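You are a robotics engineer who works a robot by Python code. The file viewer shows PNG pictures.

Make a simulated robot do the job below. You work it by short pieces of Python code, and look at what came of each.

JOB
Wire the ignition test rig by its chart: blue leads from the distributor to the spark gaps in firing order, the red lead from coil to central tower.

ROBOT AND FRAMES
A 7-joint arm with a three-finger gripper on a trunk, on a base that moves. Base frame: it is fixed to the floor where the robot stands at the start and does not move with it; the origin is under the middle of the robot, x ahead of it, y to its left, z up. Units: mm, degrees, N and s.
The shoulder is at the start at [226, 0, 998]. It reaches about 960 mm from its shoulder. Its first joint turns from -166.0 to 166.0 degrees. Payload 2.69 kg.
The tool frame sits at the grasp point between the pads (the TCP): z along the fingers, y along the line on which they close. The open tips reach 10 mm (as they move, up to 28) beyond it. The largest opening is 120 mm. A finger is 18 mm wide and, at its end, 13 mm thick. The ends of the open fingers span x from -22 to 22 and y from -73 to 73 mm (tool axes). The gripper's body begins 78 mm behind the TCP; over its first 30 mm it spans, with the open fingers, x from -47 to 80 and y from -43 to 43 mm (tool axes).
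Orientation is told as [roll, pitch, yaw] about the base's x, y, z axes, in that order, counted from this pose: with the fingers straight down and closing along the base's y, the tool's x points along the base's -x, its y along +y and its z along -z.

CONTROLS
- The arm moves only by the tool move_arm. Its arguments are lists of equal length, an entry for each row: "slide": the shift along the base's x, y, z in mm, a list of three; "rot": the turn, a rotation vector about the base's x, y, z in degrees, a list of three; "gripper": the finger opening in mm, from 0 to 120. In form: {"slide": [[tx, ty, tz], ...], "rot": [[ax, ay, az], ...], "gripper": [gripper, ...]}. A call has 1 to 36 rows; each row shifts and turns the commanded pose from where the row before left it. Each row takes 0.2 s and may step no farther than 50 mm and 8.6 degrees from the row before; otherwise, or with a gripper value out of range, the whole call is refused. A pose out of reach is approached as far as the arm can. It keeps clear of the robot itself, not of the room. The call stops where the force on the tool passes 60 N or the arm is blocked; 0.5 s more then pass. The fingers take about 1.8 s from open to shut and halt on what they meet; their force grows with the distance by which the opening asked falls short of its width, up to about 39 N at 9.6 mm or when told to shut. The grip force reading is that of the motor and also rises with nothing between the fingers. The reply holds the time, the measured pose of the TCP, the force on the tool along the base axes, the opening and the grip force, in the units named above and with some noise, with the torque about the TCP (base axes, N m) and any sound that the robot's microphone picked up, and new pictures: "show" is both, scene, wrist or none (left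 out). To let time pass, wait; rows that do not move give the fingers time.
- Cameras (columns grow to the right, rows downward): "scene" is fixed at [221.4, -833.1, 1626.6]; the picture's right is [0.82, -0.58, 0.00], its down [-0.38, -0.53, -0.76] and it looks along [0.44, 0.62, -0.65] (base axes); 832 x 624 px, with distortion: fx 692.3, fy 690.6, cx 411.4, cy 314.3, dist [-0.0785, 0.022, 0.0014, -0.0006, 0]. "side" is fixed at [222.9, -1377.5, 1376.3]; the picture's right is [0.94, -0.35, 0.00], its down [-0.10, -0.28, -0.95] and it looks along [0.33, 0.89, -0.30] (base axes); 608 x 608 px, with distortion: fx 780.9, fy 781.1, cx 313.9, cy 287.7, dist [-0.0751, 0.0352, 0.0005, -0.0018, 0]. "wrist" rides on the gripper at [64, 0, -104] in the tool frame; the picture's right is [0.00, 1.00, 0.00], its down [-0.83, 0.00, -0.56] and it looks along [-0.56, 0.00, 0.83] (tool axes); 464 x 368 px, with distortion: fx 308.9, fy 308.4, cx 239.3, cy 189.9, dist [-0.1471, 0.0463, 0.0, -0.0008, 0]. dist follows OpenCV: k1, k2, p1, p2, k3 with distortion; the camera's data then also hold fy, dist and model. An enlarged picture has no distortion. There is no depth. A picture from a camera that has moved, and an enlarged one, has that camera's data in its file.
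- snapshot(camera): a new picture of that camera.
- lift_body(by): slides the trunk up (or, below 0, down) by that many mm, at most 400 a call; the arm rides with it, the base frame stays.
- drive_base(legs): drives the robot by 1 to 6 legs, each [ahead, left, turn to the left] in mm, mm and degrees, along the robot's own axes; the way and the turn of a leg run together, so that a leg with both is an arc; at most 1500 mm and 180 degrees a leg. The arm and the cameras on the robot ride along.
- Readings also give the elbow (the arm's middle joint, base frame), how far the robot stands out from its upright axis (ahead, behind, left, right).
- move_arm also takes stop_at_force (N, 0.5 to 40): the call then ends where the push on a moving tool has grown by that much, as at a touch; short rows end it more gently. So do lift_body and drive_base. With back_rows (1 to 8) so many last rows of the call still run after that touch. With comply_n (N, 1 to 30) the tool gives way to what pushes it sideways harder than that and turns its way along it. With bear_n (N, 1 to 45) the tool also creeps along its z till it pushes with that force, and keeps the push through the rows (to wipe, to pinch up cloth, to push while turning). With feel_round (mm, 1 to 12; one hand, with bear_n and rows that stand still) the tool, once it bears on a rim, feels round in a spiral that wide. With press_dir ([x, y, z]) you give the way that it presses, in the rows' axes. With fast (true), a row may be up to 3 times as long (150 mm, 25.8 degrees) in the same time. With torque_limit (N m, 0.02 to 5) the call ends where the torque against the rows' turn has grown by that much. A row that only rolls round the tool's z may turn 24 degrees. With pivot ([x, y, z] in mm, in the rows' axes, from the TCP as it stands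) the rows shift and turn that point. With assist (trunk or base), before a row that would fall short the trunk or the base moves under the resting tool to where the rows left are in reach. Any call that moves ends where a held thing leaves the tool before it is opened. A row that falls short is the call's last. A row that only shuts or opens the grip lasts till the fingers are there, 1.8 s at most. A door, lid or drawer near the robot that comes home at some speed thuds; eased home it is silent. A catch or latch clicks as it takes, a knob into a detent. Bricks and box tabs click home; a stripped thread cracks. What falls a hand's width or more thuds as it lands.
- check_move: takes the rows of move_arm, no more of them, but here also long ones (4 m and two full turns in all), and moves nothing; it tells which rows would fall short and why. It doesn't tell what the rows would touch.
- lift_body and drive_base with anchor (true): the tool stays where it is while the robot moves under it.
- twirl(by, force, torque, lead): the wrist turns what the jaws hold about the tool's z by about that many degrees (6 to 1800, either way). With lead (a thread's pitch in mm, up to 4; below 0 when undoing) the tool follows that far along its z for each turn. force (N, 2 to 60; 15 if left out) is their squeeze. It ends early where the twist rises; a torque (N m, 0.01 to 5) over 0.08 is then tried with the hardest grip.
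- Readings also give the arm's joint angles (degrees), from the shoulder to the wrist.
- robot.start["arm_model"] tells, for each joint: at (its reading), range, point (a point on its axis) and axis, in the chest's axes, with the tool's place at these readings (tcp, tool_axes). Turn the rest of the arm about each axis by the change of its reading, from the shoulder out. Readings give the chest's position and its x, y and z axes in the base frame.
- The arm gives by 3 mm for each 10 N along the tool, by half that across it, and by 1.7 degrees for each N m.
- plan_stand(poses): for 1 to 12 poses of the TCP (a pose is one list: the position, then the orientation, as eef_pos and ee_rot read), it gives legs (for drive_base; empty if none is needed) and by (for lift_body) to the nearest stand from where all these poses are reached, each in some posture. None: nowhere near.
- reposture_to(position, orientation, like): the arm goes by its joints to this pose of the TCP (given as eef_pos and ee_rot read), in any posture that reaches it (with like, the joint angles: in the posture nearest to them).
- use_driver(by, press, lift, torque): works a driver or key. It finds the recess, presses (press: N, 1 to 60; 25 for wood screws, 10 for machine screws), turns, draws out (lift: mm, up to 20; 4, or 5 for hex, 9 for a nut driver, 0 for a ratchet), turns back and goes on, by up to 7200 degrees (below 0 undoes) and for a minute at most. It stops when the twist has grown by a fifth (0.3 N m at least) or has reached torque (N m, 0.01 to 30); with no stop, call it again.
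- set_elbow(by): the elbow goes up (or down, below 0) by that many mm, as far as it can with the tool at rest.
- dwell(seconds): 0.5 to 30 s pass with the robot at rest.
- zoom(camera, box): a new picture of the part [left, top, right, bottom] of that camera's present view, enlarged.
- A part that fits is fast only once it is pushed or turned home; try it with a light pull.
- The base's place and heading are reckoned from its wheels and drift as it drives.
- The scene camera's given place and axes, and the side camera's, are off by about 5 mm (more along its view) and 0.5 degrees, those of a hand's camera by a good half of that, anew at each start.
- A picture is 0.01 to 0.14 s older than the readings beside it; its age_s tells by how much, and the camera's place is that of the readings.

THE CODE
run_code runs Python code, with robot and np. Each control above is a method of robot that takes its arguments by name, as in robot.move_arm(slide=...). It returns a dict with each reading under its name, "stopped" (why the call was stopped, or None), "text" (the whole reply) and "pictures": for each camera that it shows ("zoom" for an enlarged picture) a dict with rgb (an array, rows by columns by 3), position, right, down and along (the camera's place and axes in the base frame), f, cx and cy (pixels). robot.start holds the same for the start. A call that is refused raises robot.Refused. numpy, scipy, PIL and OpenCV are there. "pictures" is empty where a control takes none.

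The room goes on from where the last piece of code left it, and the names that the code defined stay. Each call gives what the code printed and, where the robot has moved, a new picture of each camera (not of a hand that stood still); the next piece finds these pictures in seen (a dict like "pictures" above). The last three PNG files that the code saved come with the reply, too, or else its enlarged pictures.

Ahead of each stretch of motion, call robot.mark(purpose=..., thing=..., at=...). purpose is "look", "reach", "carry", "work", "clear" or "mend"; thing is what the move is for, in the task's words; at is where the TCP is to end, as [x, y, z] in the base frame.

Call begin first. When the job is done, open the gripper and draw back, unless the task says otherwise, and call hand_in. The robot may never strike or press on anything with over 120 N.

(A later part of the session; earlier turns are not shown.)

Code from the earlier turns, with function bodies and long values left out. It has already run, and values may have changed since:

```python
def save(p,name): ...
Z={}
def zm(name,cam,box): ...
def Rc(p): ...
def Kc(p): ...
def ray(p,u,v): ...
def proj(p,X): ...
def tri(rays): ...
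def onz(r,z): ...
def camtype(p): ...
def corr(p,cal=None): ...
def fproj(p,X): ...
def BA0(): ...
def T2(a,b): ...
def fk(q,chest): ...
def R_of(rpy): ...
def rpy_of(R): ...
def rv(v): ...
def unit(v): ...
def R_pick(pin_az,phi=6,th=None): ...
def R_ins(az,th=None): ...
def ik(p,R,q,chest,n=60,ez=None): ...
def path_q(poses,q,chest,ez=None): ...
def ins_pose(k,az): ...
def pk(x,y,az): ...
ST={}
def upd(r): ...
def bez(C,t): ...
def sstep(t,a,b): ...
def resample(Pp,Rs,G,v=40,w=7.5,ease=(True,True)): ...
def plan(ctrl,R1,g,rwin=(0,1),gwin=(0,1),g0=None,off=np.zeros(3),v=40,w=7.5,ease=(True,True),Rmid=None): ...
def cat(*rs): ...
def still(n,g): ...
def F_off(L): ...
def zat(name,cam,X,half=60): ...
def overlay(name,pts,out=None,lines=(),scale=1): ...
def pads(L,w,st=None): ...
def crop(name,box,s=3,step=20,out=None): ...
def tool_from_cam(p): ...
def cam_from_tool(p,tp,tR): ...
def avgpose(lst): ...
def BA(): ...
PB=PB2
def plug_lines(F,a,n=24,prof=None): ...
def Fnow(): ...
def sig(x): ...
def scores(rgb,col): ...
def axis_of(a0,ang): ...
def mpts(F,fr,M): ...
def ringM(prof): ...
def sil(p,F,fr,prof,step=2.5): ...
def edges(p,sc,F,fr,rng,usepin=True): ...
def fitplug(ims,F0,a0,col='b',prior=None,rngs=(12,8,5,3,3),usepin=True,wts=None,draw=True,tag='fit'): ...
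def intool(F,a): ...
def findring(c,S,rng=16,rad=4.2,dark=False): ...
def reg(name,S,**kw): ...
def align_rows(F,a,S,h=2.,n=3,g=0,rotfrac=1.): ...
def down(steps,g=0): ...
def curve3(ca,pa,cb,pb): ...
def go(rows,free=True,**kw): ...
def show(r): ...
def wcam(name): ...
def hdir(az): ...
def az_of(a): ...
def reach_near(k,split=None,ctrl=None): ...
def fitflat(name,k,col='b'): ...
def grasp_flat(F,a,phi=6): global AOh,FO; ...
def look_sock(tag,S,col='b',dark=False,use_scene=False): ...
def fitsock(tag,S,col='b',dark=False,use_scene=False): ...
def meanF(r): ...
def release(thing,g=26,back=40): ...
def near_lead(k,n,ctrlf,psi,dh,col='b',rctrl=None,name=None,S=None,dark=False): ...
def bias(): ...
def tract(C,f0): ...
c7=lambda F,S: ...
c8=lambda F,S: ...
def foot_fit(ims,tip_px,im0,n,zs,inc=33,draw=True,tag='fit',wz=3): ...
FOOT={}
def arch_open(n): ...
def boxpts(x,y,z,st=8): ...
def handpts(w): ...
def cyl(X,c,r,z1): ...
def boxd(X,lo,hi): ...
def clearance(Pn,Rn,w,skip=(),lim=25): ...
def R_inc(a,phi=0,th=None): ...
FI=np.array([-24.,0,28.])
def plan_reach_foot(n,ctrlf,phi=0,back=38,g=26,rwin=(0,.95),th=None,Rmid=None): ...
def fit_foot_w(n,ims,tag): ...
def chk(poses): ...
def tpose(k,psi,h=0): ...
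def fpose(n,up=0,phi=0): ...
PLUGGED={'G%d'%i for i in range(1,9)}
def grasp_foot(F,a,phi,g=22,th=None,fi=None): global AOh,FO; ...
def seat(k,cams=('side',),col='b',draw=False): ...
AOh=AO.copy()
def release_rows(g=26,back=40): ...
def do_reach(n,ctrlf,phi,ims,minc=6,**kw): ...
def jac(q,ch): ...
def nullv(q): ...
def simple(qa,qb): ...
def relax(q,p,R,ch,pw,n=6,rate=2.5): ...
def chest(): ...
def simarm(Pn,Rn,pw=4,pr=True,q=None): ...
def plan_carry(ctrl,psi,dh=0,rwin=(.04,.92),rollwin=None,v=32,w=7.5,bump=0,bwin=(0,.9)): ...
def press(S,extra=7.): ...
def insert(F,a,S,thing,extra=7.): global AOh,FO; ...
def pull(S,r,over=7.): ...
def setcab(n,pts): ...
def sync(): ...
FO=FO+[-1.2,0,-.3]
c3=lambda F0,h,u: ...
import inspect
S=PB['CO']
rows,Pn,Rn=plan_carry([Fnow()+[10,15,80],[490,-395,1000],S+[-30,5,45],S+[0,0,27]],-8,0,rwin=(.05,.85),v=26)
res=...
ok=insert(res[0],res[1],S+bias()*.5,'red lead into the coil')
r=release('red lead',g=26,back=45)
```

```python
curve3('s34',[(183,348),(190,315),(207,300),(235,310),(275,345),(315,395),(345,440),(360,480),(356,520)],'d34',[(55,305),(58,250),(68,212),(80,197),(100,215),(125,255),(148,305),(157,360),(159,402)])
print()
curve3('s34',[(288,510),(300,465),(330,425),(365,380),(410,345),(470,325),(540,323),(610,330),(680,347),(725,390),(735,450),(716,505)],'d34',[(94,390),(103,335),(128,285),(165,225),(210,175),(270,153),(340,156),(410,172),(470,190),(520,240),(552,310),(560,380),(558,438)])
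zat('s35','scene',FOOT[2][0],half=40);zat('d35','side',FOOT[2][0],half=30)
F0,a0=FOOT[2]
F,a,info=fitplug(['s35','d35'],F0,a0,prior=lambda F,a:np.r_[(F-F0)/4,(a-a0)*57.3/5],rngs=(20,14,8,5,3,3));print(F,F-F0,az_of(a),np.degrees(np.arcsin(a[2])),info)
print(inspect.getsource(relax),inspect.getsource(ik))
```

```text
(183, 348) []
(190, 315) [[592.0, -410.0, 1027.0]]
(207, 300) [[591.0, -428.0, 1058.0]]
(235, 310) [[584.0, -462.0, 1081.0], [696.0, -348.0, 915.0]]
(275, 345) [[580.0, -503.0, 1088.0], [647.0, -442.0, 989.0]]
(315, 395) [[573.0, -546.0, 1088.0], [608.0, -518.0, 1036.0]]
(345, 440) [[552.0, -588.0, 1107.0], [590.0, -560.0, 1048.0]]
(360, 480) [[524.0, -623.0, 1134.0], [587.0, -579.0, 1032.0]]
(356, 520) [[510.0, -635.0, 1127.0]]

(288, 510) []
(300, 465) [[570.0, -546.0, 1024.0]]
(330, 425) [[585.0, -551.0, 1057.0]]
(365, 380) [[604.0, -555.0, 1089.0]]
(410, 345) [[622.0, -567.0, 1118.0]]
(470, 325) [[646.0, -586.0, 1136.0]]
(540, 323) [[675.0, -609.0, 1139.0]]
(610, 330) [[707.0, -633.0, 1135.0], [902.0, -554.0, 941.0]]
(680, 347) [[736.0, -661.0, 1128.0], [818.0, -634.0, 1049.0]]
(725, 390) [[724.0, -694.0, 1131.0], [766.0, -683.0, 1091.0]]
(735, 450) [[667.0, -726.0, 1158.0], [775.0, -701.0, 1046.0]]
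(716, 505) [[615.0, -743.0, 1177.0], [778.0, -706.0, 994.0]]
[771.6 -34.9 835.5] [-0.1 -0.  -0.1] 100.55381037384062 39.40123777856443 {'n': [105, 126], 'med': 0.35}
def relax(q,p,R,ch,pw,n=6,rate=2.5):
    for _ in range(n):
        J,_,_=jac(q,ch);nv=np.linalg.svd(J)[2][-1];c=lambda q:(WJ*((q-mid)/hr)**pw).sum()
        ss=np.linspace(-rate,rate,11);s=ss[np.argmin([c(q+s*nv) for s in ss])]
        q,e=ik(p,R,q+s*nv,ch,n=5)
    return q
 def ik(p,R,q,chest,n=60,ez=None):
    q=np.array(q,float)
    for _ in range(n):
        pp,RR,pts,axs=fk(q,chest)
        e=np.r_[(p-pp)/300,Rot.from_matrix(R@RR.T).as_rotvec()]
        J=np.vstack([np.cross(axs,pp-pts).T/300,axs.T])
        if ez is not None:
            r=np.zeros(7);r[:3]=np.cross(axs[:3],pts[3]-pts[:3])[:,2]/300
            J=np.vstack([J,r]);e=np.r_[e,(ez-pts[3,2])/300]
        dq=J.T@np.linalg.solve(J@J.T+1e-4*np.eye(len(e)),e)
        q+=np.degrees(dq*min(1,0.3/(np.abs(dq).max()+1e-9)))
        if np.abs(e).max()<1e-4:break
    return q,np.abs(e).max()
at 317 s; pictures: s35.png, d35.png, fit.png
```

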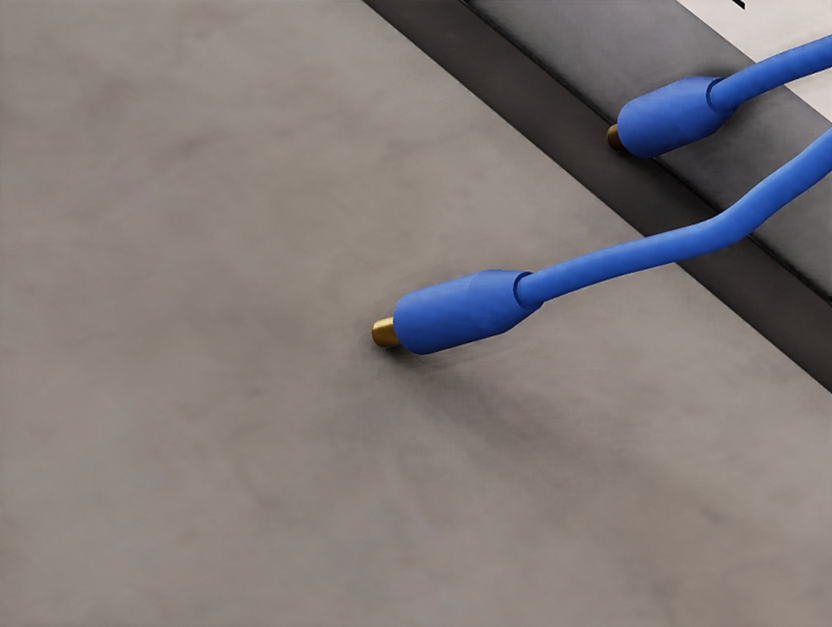

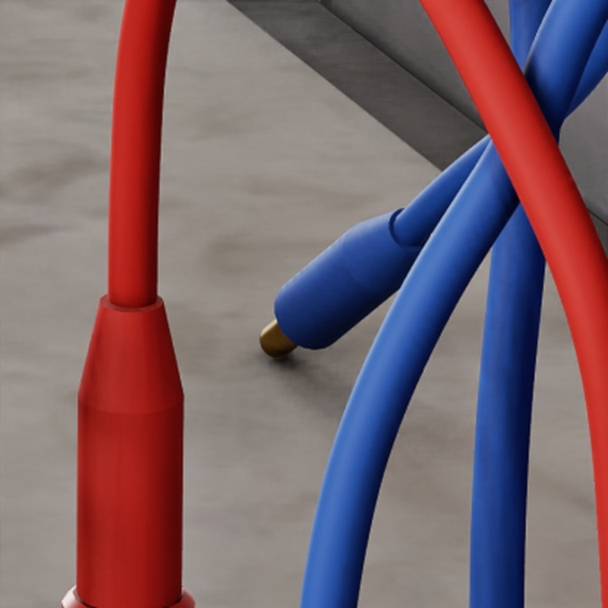

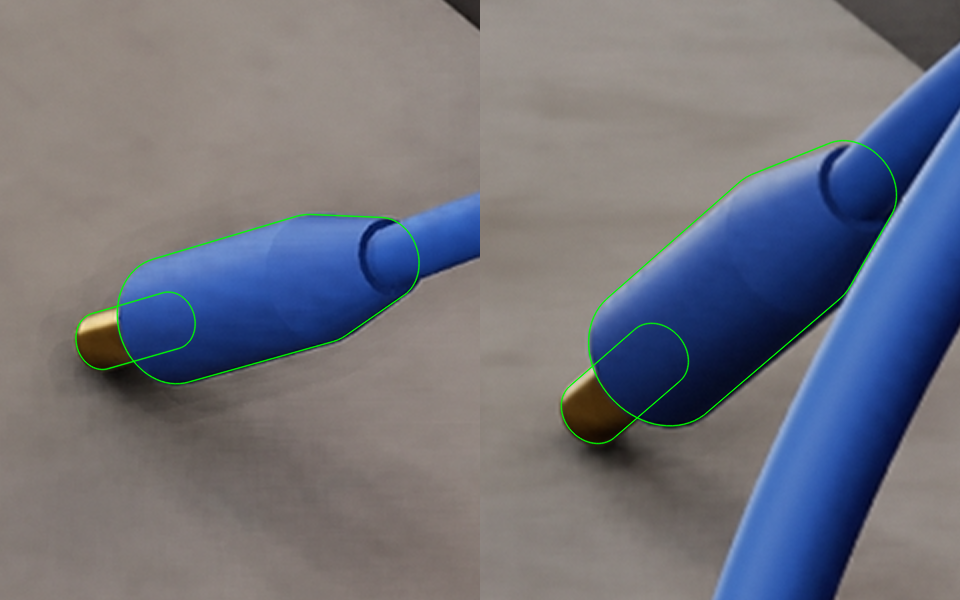

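```python
FOOT[2]=(F,a)
setcab('r',[[592.5,-405,985],[592,-410,1027],[591,-428,1058],[584,-462,1081],[580,-503,1088],[578,-540,1080],[583,-565,1058],[588,-578,1030],[592,-580,985]])
setcab(8,[[561,-549,985],[568,-547,1024],[585,-551,1057],[604,-555,1089],[622,-567,1118],[646,-586,1136],[675,-609,1139],[707,-633,1135],[736,-661,1128],[766,-683,1091],[777,-701,1046],[782,-705,985]])
rows,Pn,Rn=plan_reach_foot(2,lambda F0,h,u:[F0+[-15,90,40],[640,-130,1020],h+u*90,h],phi=18,g=24,rwin=(0,.75))
o=simarm(Pn,Rn)
def simarm0(Pn,Rn,q=None):
    ch=chest();q=ST['q'].copy() if q is None else q;out=[]
    for p,R in zip(Pn,Rn.as_matrix()):
        q,e=ik(p,R,q,ch,n=12);pts=fk(q,ch)[2];el,wr=pts[3],pts[5]
        X=np.vstack([el+(wr-el)*np.linspace(0,1,15)[:,None],pts[1]+(el-pts[1])*np.linspace(0,1,10)[:,None]])
        d=min(boxd(X,[455,-780,700],[900,400,832]).min(),cyl(X,PB['CO'],31,945).min())-60
        out.append(np.r_[q,el,d])
    out=np.array(out);print(out[::2].round(0).astype(int));print(out[-1].round(0).astype(int));return out
o=simarm0(Pn,Rn)
print((Pn+Rn.apply(FI))[::2].round(0))
```

```text
16 every row is in reach tool z [ 36.4 -32.2 -87.4]
near: {}
[[ 116   45  -48  130 -106   70   -5  102 -274  760  187]
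 [ 119   65  -57  143 -114   68   32   58 -322  860  221]
 [ 104   98  -58  143 -111   80   83  136 -367 1064  247]
 [  81  113  -64  129  -97   92  111  276 -334 1151  247]
 [  57  115  -78  112  -91   96  127  400 -270 1154  228]
 [  48  109  -87  106  -99   93  129  448 -246 1118  193]]
[  48  109  -87  106 -100   92  129  449 -247 1114  189]
[[ 112   43  -44  130 -107   74   -6  121 -269  749  180]
 [ 111   45  -44  137 -112   77    6  122 -281  761  187]
 [ 100   59  -45  145 -121   91   41  162 -337  832  184]
 [  85   73  -46  143 -122  108   69  248 -365  915  158]
 [  70   82  -49  135 -119  121   91  343 -346  967  116]
 [  55   85  -52  122 -116  128  108  423 -298  985   97]
 [  44   84  -57  112 -118  128  118  474 -248  980   88]
 [  41   82  -63  107 -124  122  118  488 -227  962   70]
 [  41   81  -65  106 -125  119  118  485 -229  952   60]]
[  41   81  -65  106 -125  119  118  485 -229  952   60]
[[ 549. -400.  952.]
 [ 550. -359.  967.]
 [ 570. -287.  983.]
 [ 596. -228.  987.]
 [ 625. -171.  984.]
 [ 662. -109.  971.]
 [ 709.  -47.  939.]
 [ 748.  -19.  889.]
 [ 758.  -23.  869.]]
at 317 s; pictures: scene, wrist, side
```

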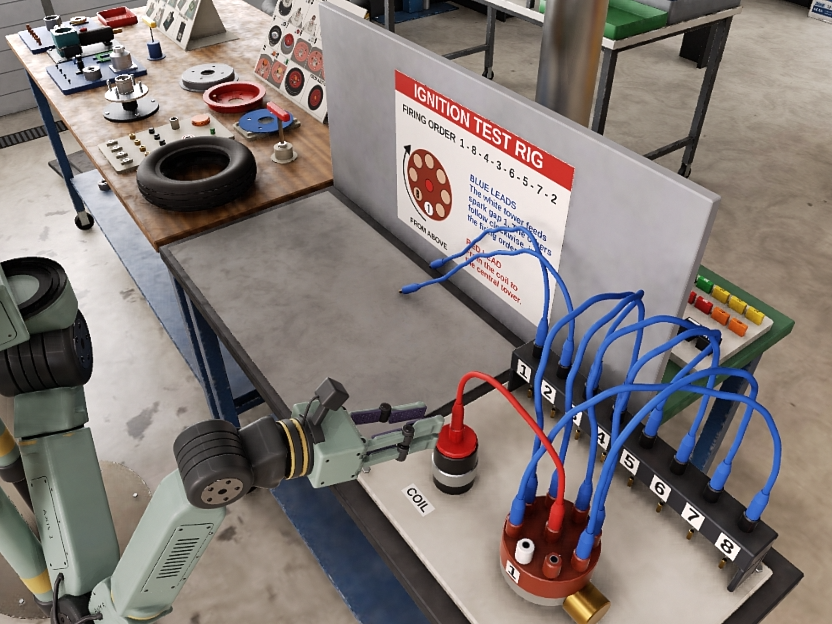

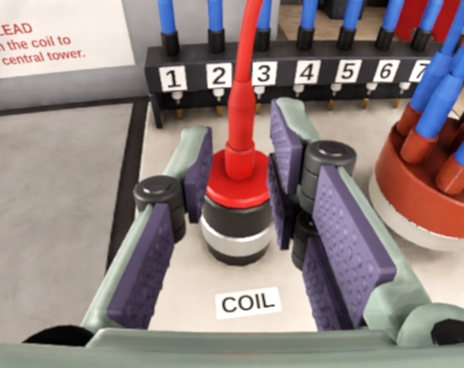

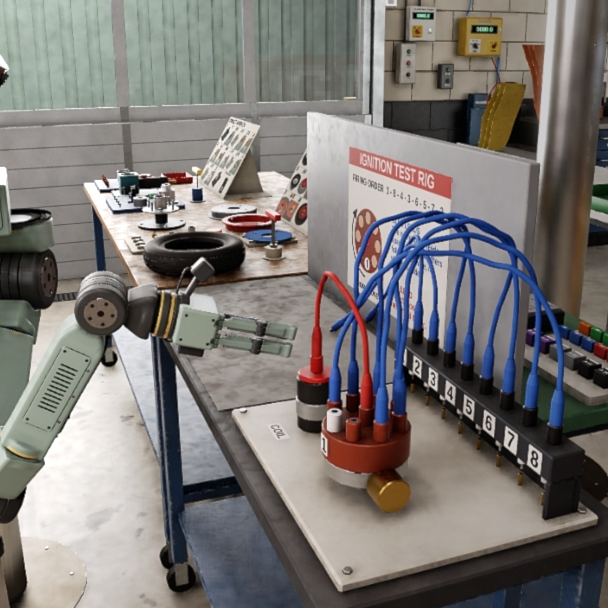

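```python
res=do_reach(2,lambda F0,h,u:[F0+[-5,90,45],[660,-150,1030],h+u*90,h],18,['s35'],rwin=(0,.72),minc=15)
print(res)
```

```text
16 every row is in reach tool z [ 36.4 -32.2 -87.4]
near: {}
near: {}
t 320.3 p [752.8, -33.6, 903.8] rpy [-15.6, 24.9, 105.4] F [0.2, -0.2, 0.3] open 24.1 0.1 q [48, 105, -84, 106, -103, 96, 129] elb [453, -250, 1091] 
wf2 (374, 464, 3) 694.1 230.0 328.0
foot 2 F [771.4 -35.5 836.1] diff [-0.3 -0.7  0.6] pin az 101.6 incl 39.5 {'n': [175, 111], 'med': 0.35}
near: {'table': (10.8, 'tips', 1.0)}
(array([771.4, -35.5, 836.1]), array([ 0.2, -0.8,  0.6]))
at 320 s; pictures: scene, wrist, side, wf2.png, fit.png
```

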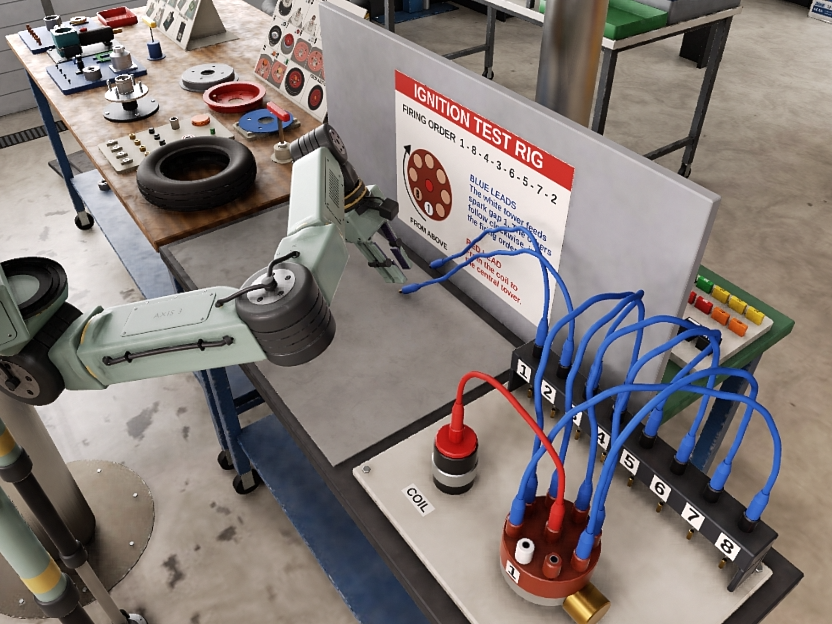

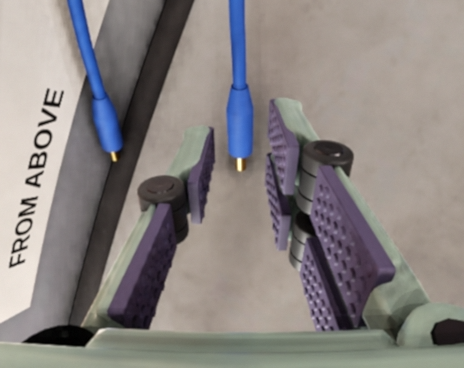

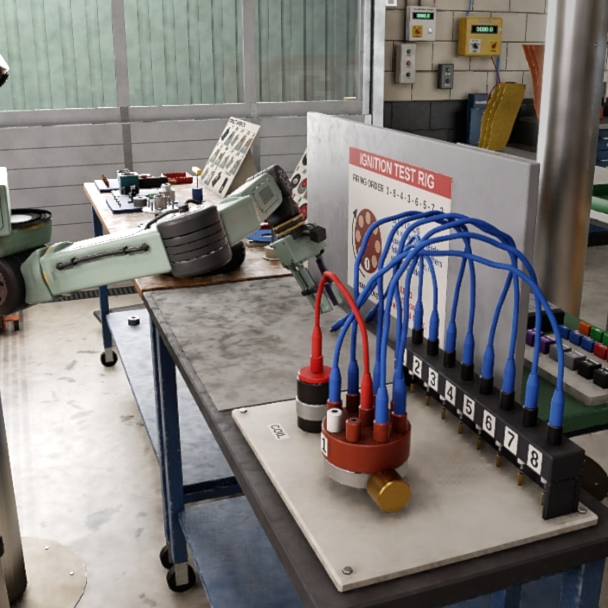

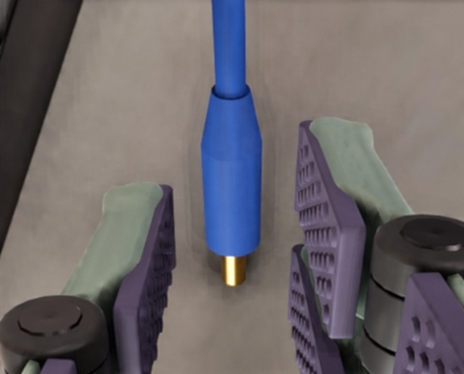

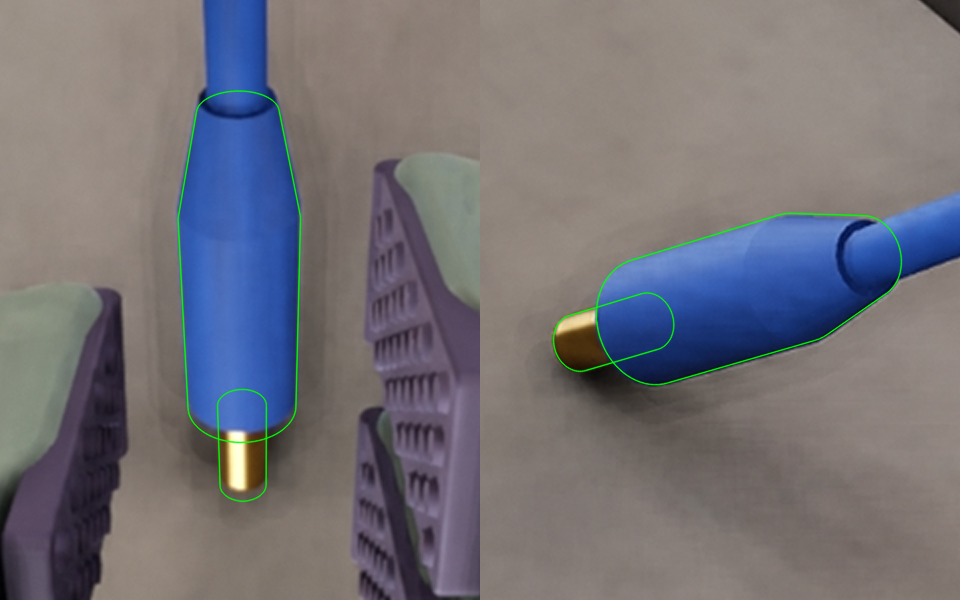

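```python
zm('w1a','wrist',[0,0,240,190]);wcam('w1a')
F,a=res;F=F+.7*a
r=grasp_foot(F,a,18,fi=FI)
zm('w1b','wrist',[0,60,240,250]);wcam('w1b')
S=PB['T2']
rows,Pn,Rn=plan_carry([Fnow()+[-25,5,190],[600,-130,1110],[500,-380,1080],[480,-560,1060],S+[-55,-10,50],S+[0,0,27]],10,0,rwin=(.04,.6),rollwin=(.1,.85),v=32,bump=0)
clearance(Pn,Rn,15,skip=(2,'T2'),lim=35);o=simarm(Pn,Rn)
Q=Pn+Rn.apply(FO);print(np.c_[Q,Rn.as_matrix()[:,:,2]*100,np.linalg.norm(Q+44*Rn.apply(AOh)-PB['G2']-[0,0,44],axis=1)][::2].round(0))
```

```text
w1a (374, 464, 3) 532.3 462.5 370.8
t 323.1 p [765.1, -46.1, 871.0] rpy [-15.5, 25.0, 106.5] F [0.6, 0.4, -0.2] open 15.7 39.2 q [48, 102, -87, 106, -106, 93, 127] elb [456, -254, 1072] ['mean force: [-0.16, 0.21, -0.13]']
in hand (array([-22.9,  -1.2,  28.6]), 'tilt 15.1 side -0.0')
w1b (374, 464, 3) 540.0 462.6 255.3
29 roll 70 every row is in reach
near: {'table': (11.8, 'tips', 0.0), 'lead7': (18.4, 'tips', 29.0), 'T7': (19.8, 'tips', 29.0), 'leadr': (25.7, 'tips', 29.0), 'T8': (33.4, 'tips', 29.0), 'TC': (27.1, 'tips', 29.0)}
[[  49  105  -90  106 -104   90  127  451 -254 1092  169]
 [  51  111  -84  106  -98   93  125  435 -254 1127  201]
 [  59  117  -75  113  -96   98  121  387 -271 1168  236]
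 [  76  118  -63  126 -100   97  113  299 -311 1179  247]
 [  97  110  -53  137 -107   88   96  182 -349 1138  247]
 [ 113   92  -49  141 -112   75   67   77 -357 1031  247]
 [ 121   74  -49  133 -104   64   29   36 -333  920  247]
 [ 121   69  -48  114  -85   62   -9   39 -324  886  247]
 [ 116   74  -52   86  -62   67  -40   64 -345  919  247]
 [ 106   78  -56   63  -53   72  -59  123 -367  944  224]]
[ 105   78  -56   62  -54   71  -59  132 -368  940  209]
[[ 771.  -36.  836.   37.  -31.  -87.  358.]
 [ 765.  -36.  869.   37.  -31.  -87.  348.]
 [ 744.  -46.  927.   38.  -36.  -85.  330.]
 [ 714.  -71.  976.   44.  -41.  -80.  312.]
 [ 680. -108. 1013.   53.  -45.  -72.  295.]
 [ 645. -155. 1038.   62.  -47.  -62.  279.]
 [ 613. -207. 1054.   71.  -47.  -53.  268.]
 [ 584. -263. 1062.   79.  -43.  -43.  263.]
 [ 559. -321. 1065.   86.  -37.  -35.  263.]
 [ 538. -380. 1062.   91.  -29.  -30.  271.]
 [ 522. -440. 1055.   95.  -19.  -26.  284.]
 [ 513. -498. 1042.   96.   -6.  -26.  301.]
 [ 512. -555. 1023.   96.    7.  -26.  319.]
 [ 531. -603.  993.   95.   17.  -26.  324.]
 [ 557. -611.  974.   95.   17.  -26.  307.]]
at 323 s; pictures: scene, wrist, side, w1a.png, w1b.png
```

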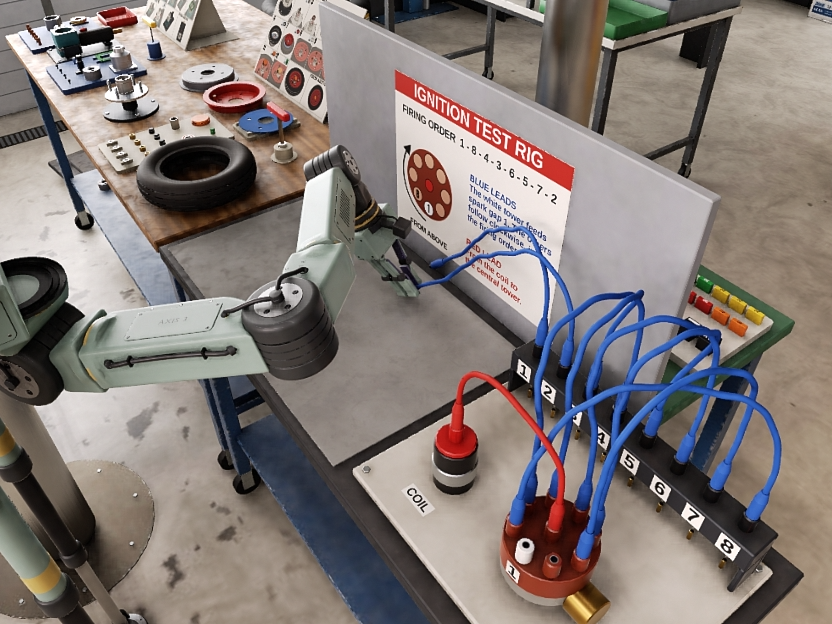

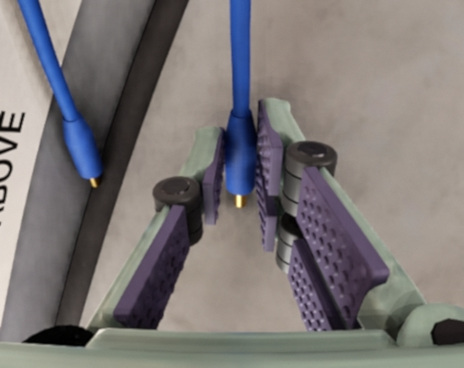

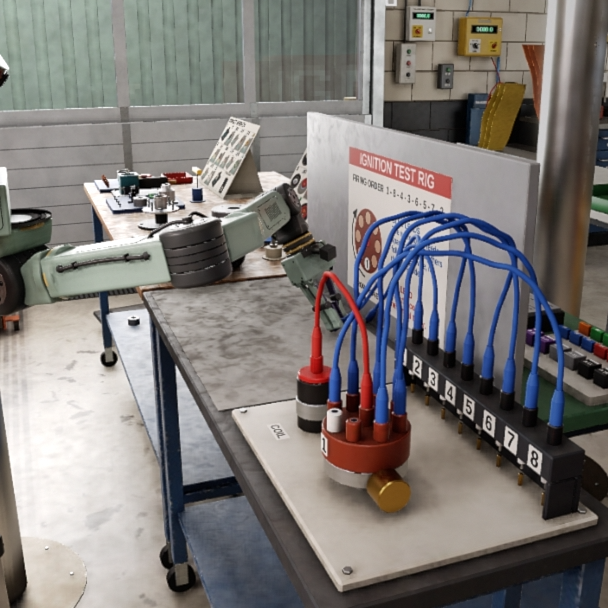

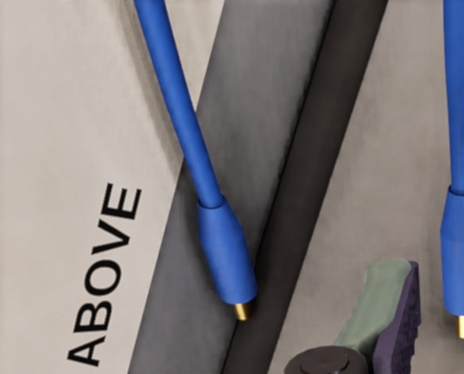

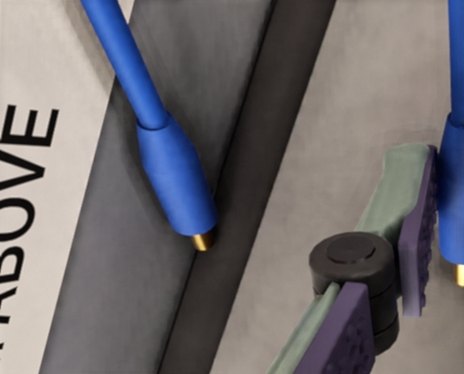

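```python
robot.mark(purpose='carry',thing='blue lead from spark gap 2 to its distributor tower',at=(Pn[-1]-[0,0,27]).tolist());r=go(rows)
if not r['stopped']: res=look_sock('t2',S,use_scene=True)
```

```text
t 329.3 p [540.2, -612.9, 1002.3] rpy [1.1, 74.8, -169.6] F [-0.2, 0.1, -1.0] open 15.7 38.4 q [99, 71, -40, 64, -70, 78, -54] elb [163, -364, 905] 
wt2 (374, 464, 3) 706.9 230.1 222.4
wrist ring [230.1 291.8] shift [1.5 0.6 1.1] 94
wrist+grasp (array([-22.2,  -0.2,  29.3]), 'tilt 12.7 side 0.4') [ 1.2 -0.2 12.3] [ 2.4  0.3 57.3] {'n': [163], 'med': 0.88}
both (array([-23.4,  -0.1,  30.8]), 'tilt 14.4 side 0.2') tip-socket [ 2.8  0.  10.7] lean [ 0.7  0.1 57.3] {'n': [155, 112, 78], 'med': 0.59}
at 330 s; pictures: scene, wrist, side, dt2.png, st2.png, fit.png
```

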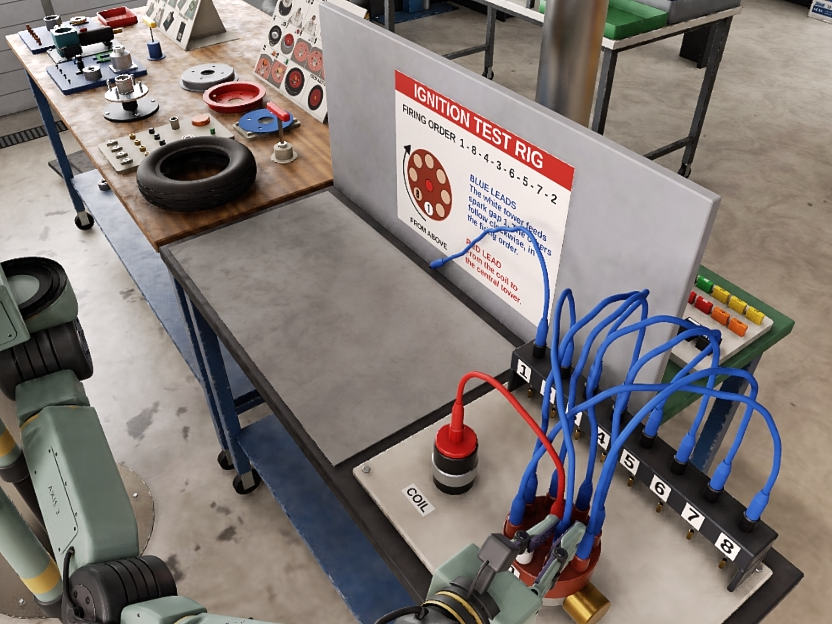

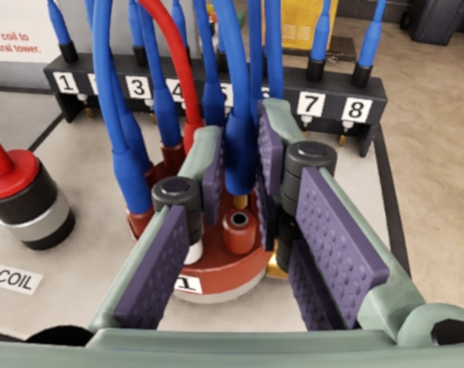

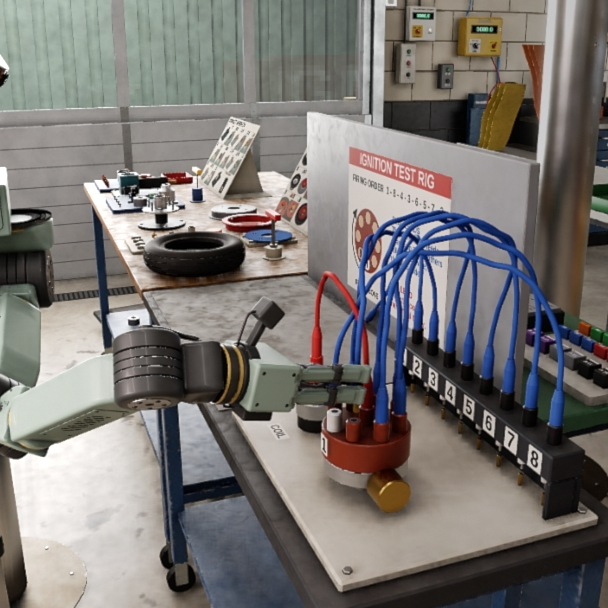

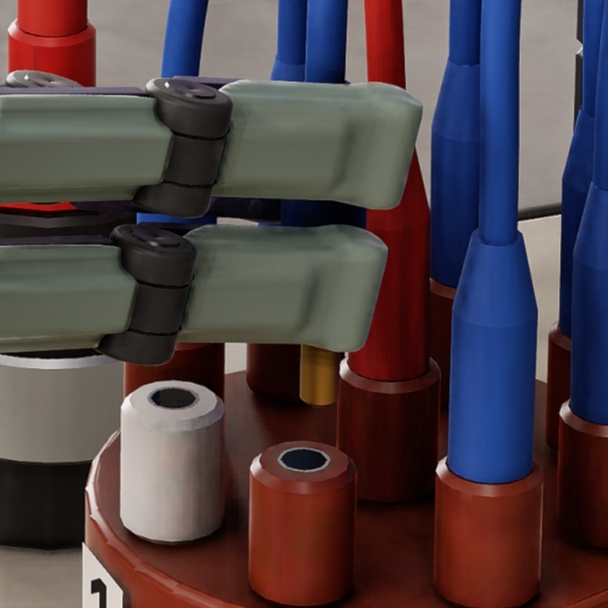

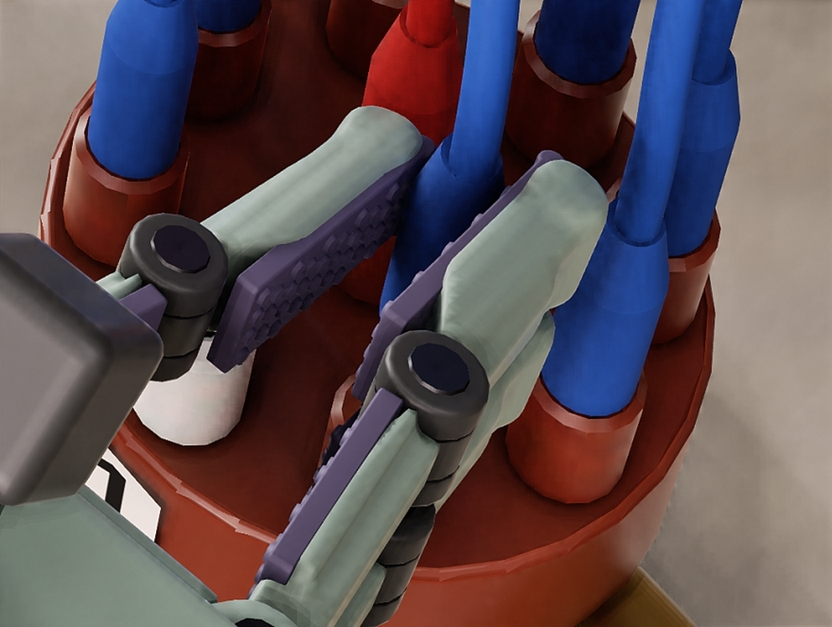

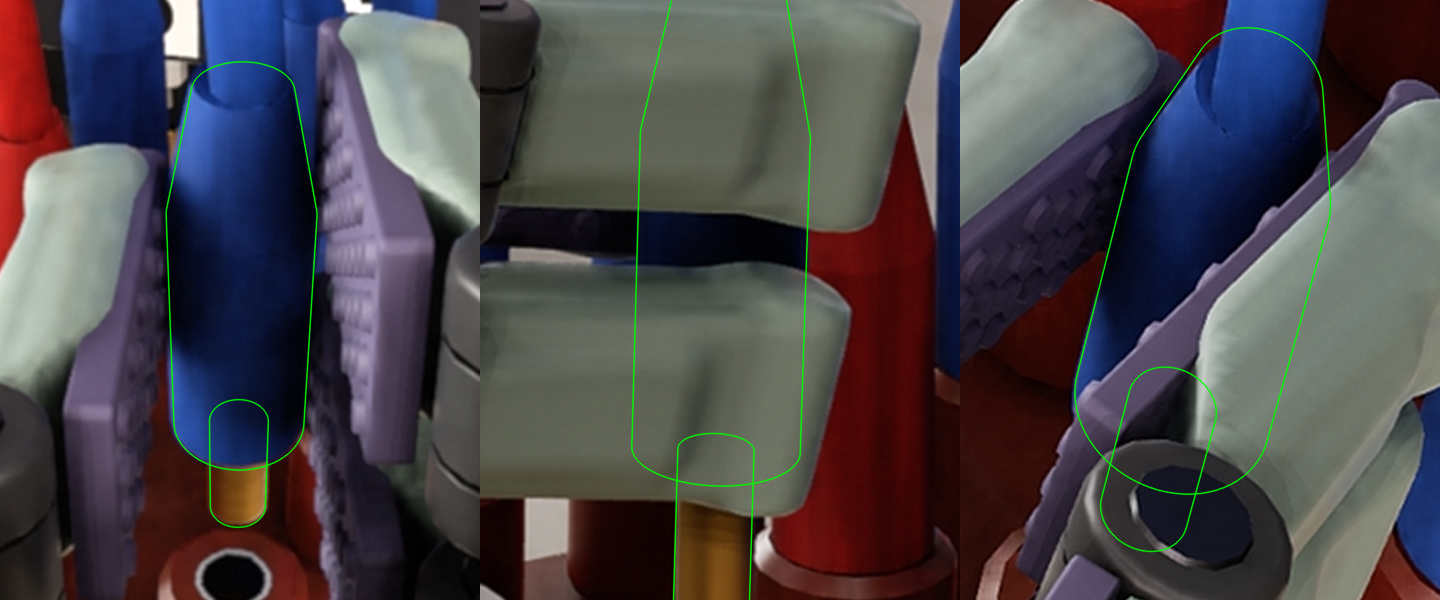

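```python
ok=insert(res[0],res[1],S+bias()*.5,'blue lead 2 into its distributor tower');print(ok)
zat('dt2b','side',S+[0,0,20],half=45)
```

```text
t 331.8 p [537.4, -611.6, 987.4] rpy [0.1, 75.7, -170.1] F [0.7, 0.2, 3.2] open 15.7 38.8 q [100, 69, -40, 64, -70, 78, -56] elb [160, -363, 894] 
 depth [ 0.4  0.8 12. ]
t 333.5 p [537.6, -612.4, 975.0] rpy [1.1, 76.2, -169.1] F [0.8, -1.7, 13.1] open 15.7 38.8 q [100, 68, -40, 64, -70, 78, -57] elb [161, -355, 882] ['heard: snap']
 depth [0.8 0.8 0.5]
t 334.6 p [537.8, -614.4, 975.3] rpy [-0.4, 75.5, -170.5] F [-1.8, 1.1, -0.2] open 15.7 38.4 q [100, 68, -41, 64, -70, 78, -57] elb [161, -361, 887] ['mean force: [-0.91, 1.39, 0.52]']
t 335.7 p [538.1, -614.6, 975.4] rpy [-1.3, 75.2, -171.4] F [-2.3, 2.5, -3.5] open 15.7 39.0 q [100, 69, -41, 64, -70, 79, -56] elb [160, -361, 891] ['mean force: [-2.46, 3.14, -3.46]']
 pull -3.46 rose -0.6
t 336.8 p [538.1, -614.4, 975.5] rpy [-0.8, 75.3, -170.9] F [-1.4, 1.9, -6.1] open 15.7 39.1 q [100, 68, -41, 64, -70, 78, -56] elb [157, -359, 887] ['mean force: [-1.67, 1.89, -5.83]']
 pull -5.83 rose -0.8
True
at 337 s; pictures: scene, wrist, side, dt2b.png
```

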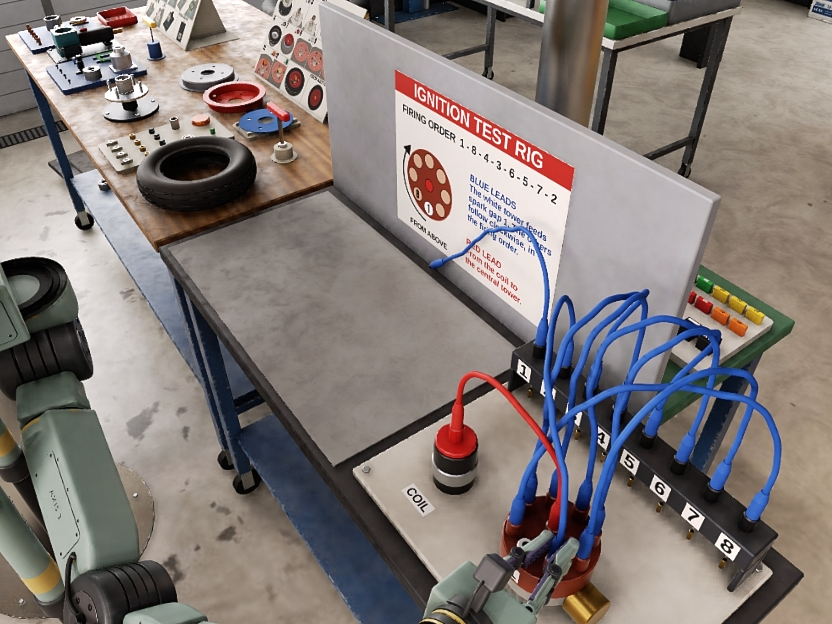

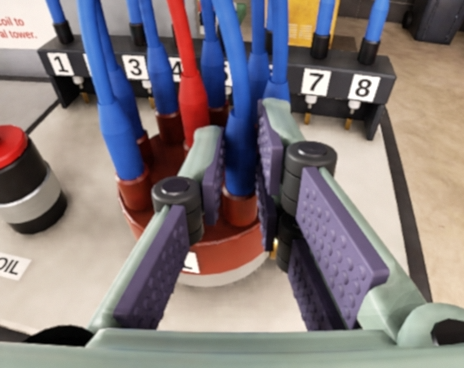

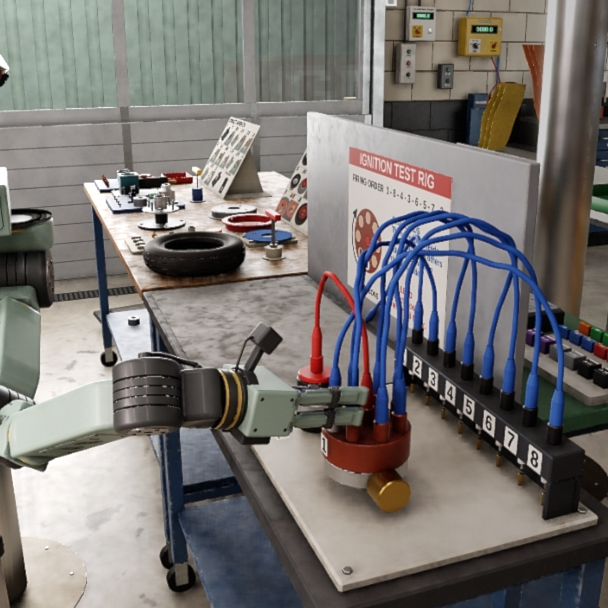

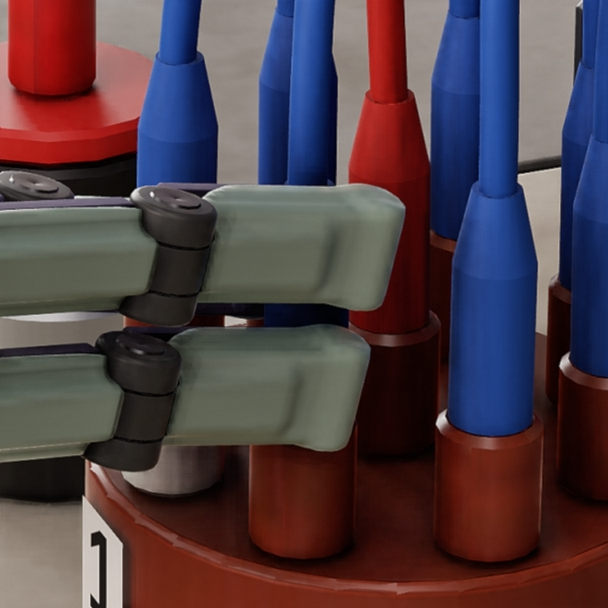

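```python
r=release('blue lead 2',g=24,back=55);PLUGGED.add('T2')
seat('T2')
zm('s36','scene',[480,240,800,600]);zm('d36','side',[290,180,580,470])
zm('s37','scene',[415,205,575,355])
```

```text
t 338.5 p [483.5, -622.3, 987.0] rpy [0.7, 75.5, -169.5] F [0.7, -0.4, -0.7] open 24.5 0.0 q [104, 69, -39, 64, -68, 83, -58] elb [134, -356, 893] 
T2 boot above socket -0.2 lean [-0.4 -0.9] {'n': [276], 'med': 0.71}
s36 (627, 832, 3) 1164.5 88.0 129.1
d36 (608, 608, 3) 1616.2 49.4 225.5
s37 (627, 832, 3) 2869.7 66.9 457.5
at 338 s; pictures: scene, wrist, side, s36.png, d36.png, s37.png
```

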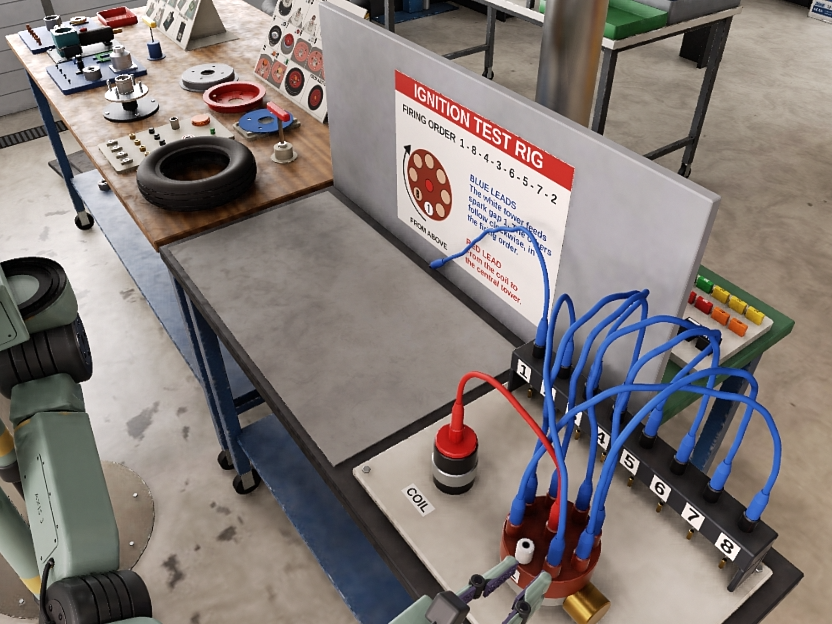

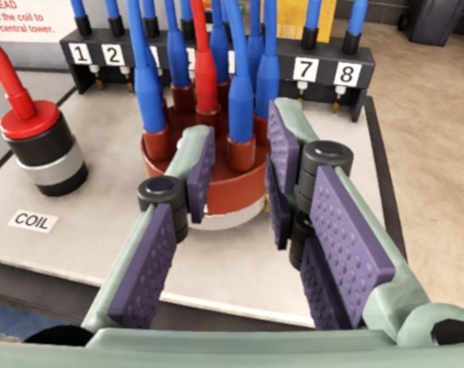

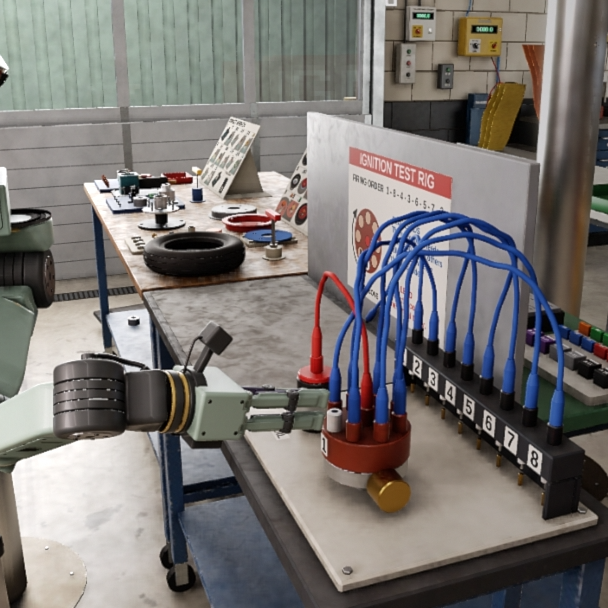

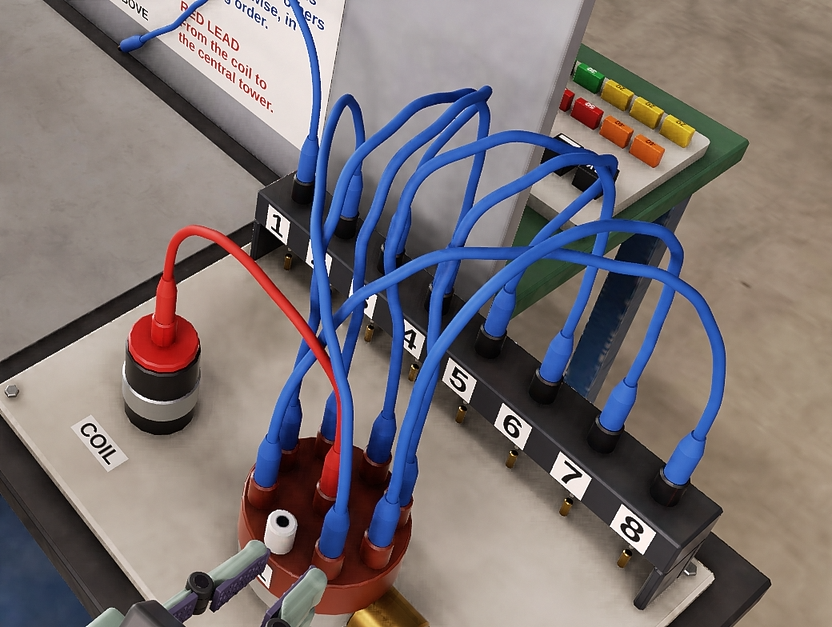

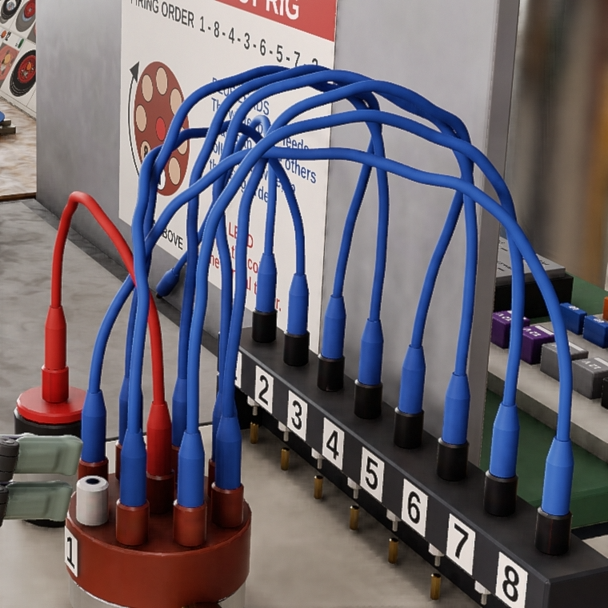

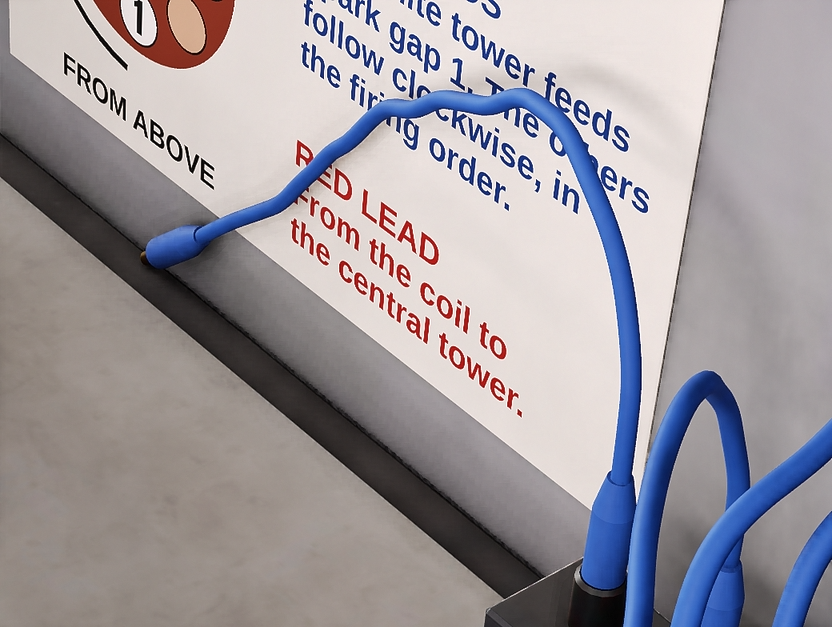

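```python
curve3('s36',[(340,505),(345,440),(338,370),(322,300),(319,230),(326,160),(338,110),(348,98),(358,120),(358,165)],'d36',[(135,430),(137,340),(141,260),(146,190),(155,155),(190,134),(235,132),(270,165),(295,215),(300,272)])
tip=tri([ray(corr(Z['w1a']),244,320),ray(corr(Z['w1b']),204,249),ray(corr(Z['s35']),610,140)]);print(tip)
a0=unit([0,-45,40]);F0=tip[0]+16*a0
F,a,info=fitplug(['w1a','w1b','s35'],F0,a0,prior=lambda F,a:np.r_[(F-F0)/4,(a-a0)*57.3/6],rngs=(20,14,8,5,3,3));print(F,F-16*a,F+44*a,az_of(a),np.degrees(np.arcsin(a[2])),info)
F1,a1=F,a
# board: lower right corner of the E in ABOVE, and the lower tip of the V
print(tri([ray(corr(Z['w1a']),142,190),ray(corr(Z['w1b']),57,110),ray(corr(Z['s37']),215,189)]))
zm('d37','side',[355,225,445,335])
curve3('w1a',[(213,205),(195,150),(178,100),(162,50),(148,3)],'s37',[(200,235),(240,219),(275,206),(300,185),(325,158),(355,135),(385,110),(420,106),(445,99),(490,104)])
```

```text
(340, 505) [[564.0, -608.0, 988.0]]
(345, 440) [[569.0, -597.0, 1037.0]]
(338, 370) [[581.0, -574.0, 1069.0]]
(322, 300) [[597.0, -540.0, 1088.0]]
(319, 230) [[613.0, -516.0, 1118.0]]
(326, 160) [[657.0, -476.0, 1122.0]]
(338, 110) [[710.0, -436.0, 1109.0], [803.0, -361.0, 1012.0]]
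(348, 98) []
(358, 120) [[729.0, -439.0, 1092.0], [762.0, -413.0, 1058.0]]
(358, 165) [[665.0, -495.0, 1126.0], [781.0, -408.0, 998.0]]
(array([860.6,   9. , 822.8]), [1.071233399251979, 0.3435030448559907, 0.9601477121450959])
[860.   -4.3 834.2] [861.    7.4 823.4] [857.5 -36.6 864. ] 85.47048500193404 42.62578964979231 {'n': [117, 129, 85], 'med': 0.5}
(array([866.5, -33.8, 883.9]), [0.4624730546576572, 0.5613283678885804, 0.22013229724127292])
d37 (608, 608, 3) 4305.4 -172.1 346.7
(213, 205) [[857.0, -36.0, 865.0]]
(195, 150) [[857.0, -51.0, 878.0]]
(178, 100) [[857.0, -62.0, 889.0]]
(162, 50) [[858.0, -72.0, 897.0]]
(148, 3) [[858.0, -80.0, 904.0]]
at 338 s; pictures: fit.png, d37.png
```

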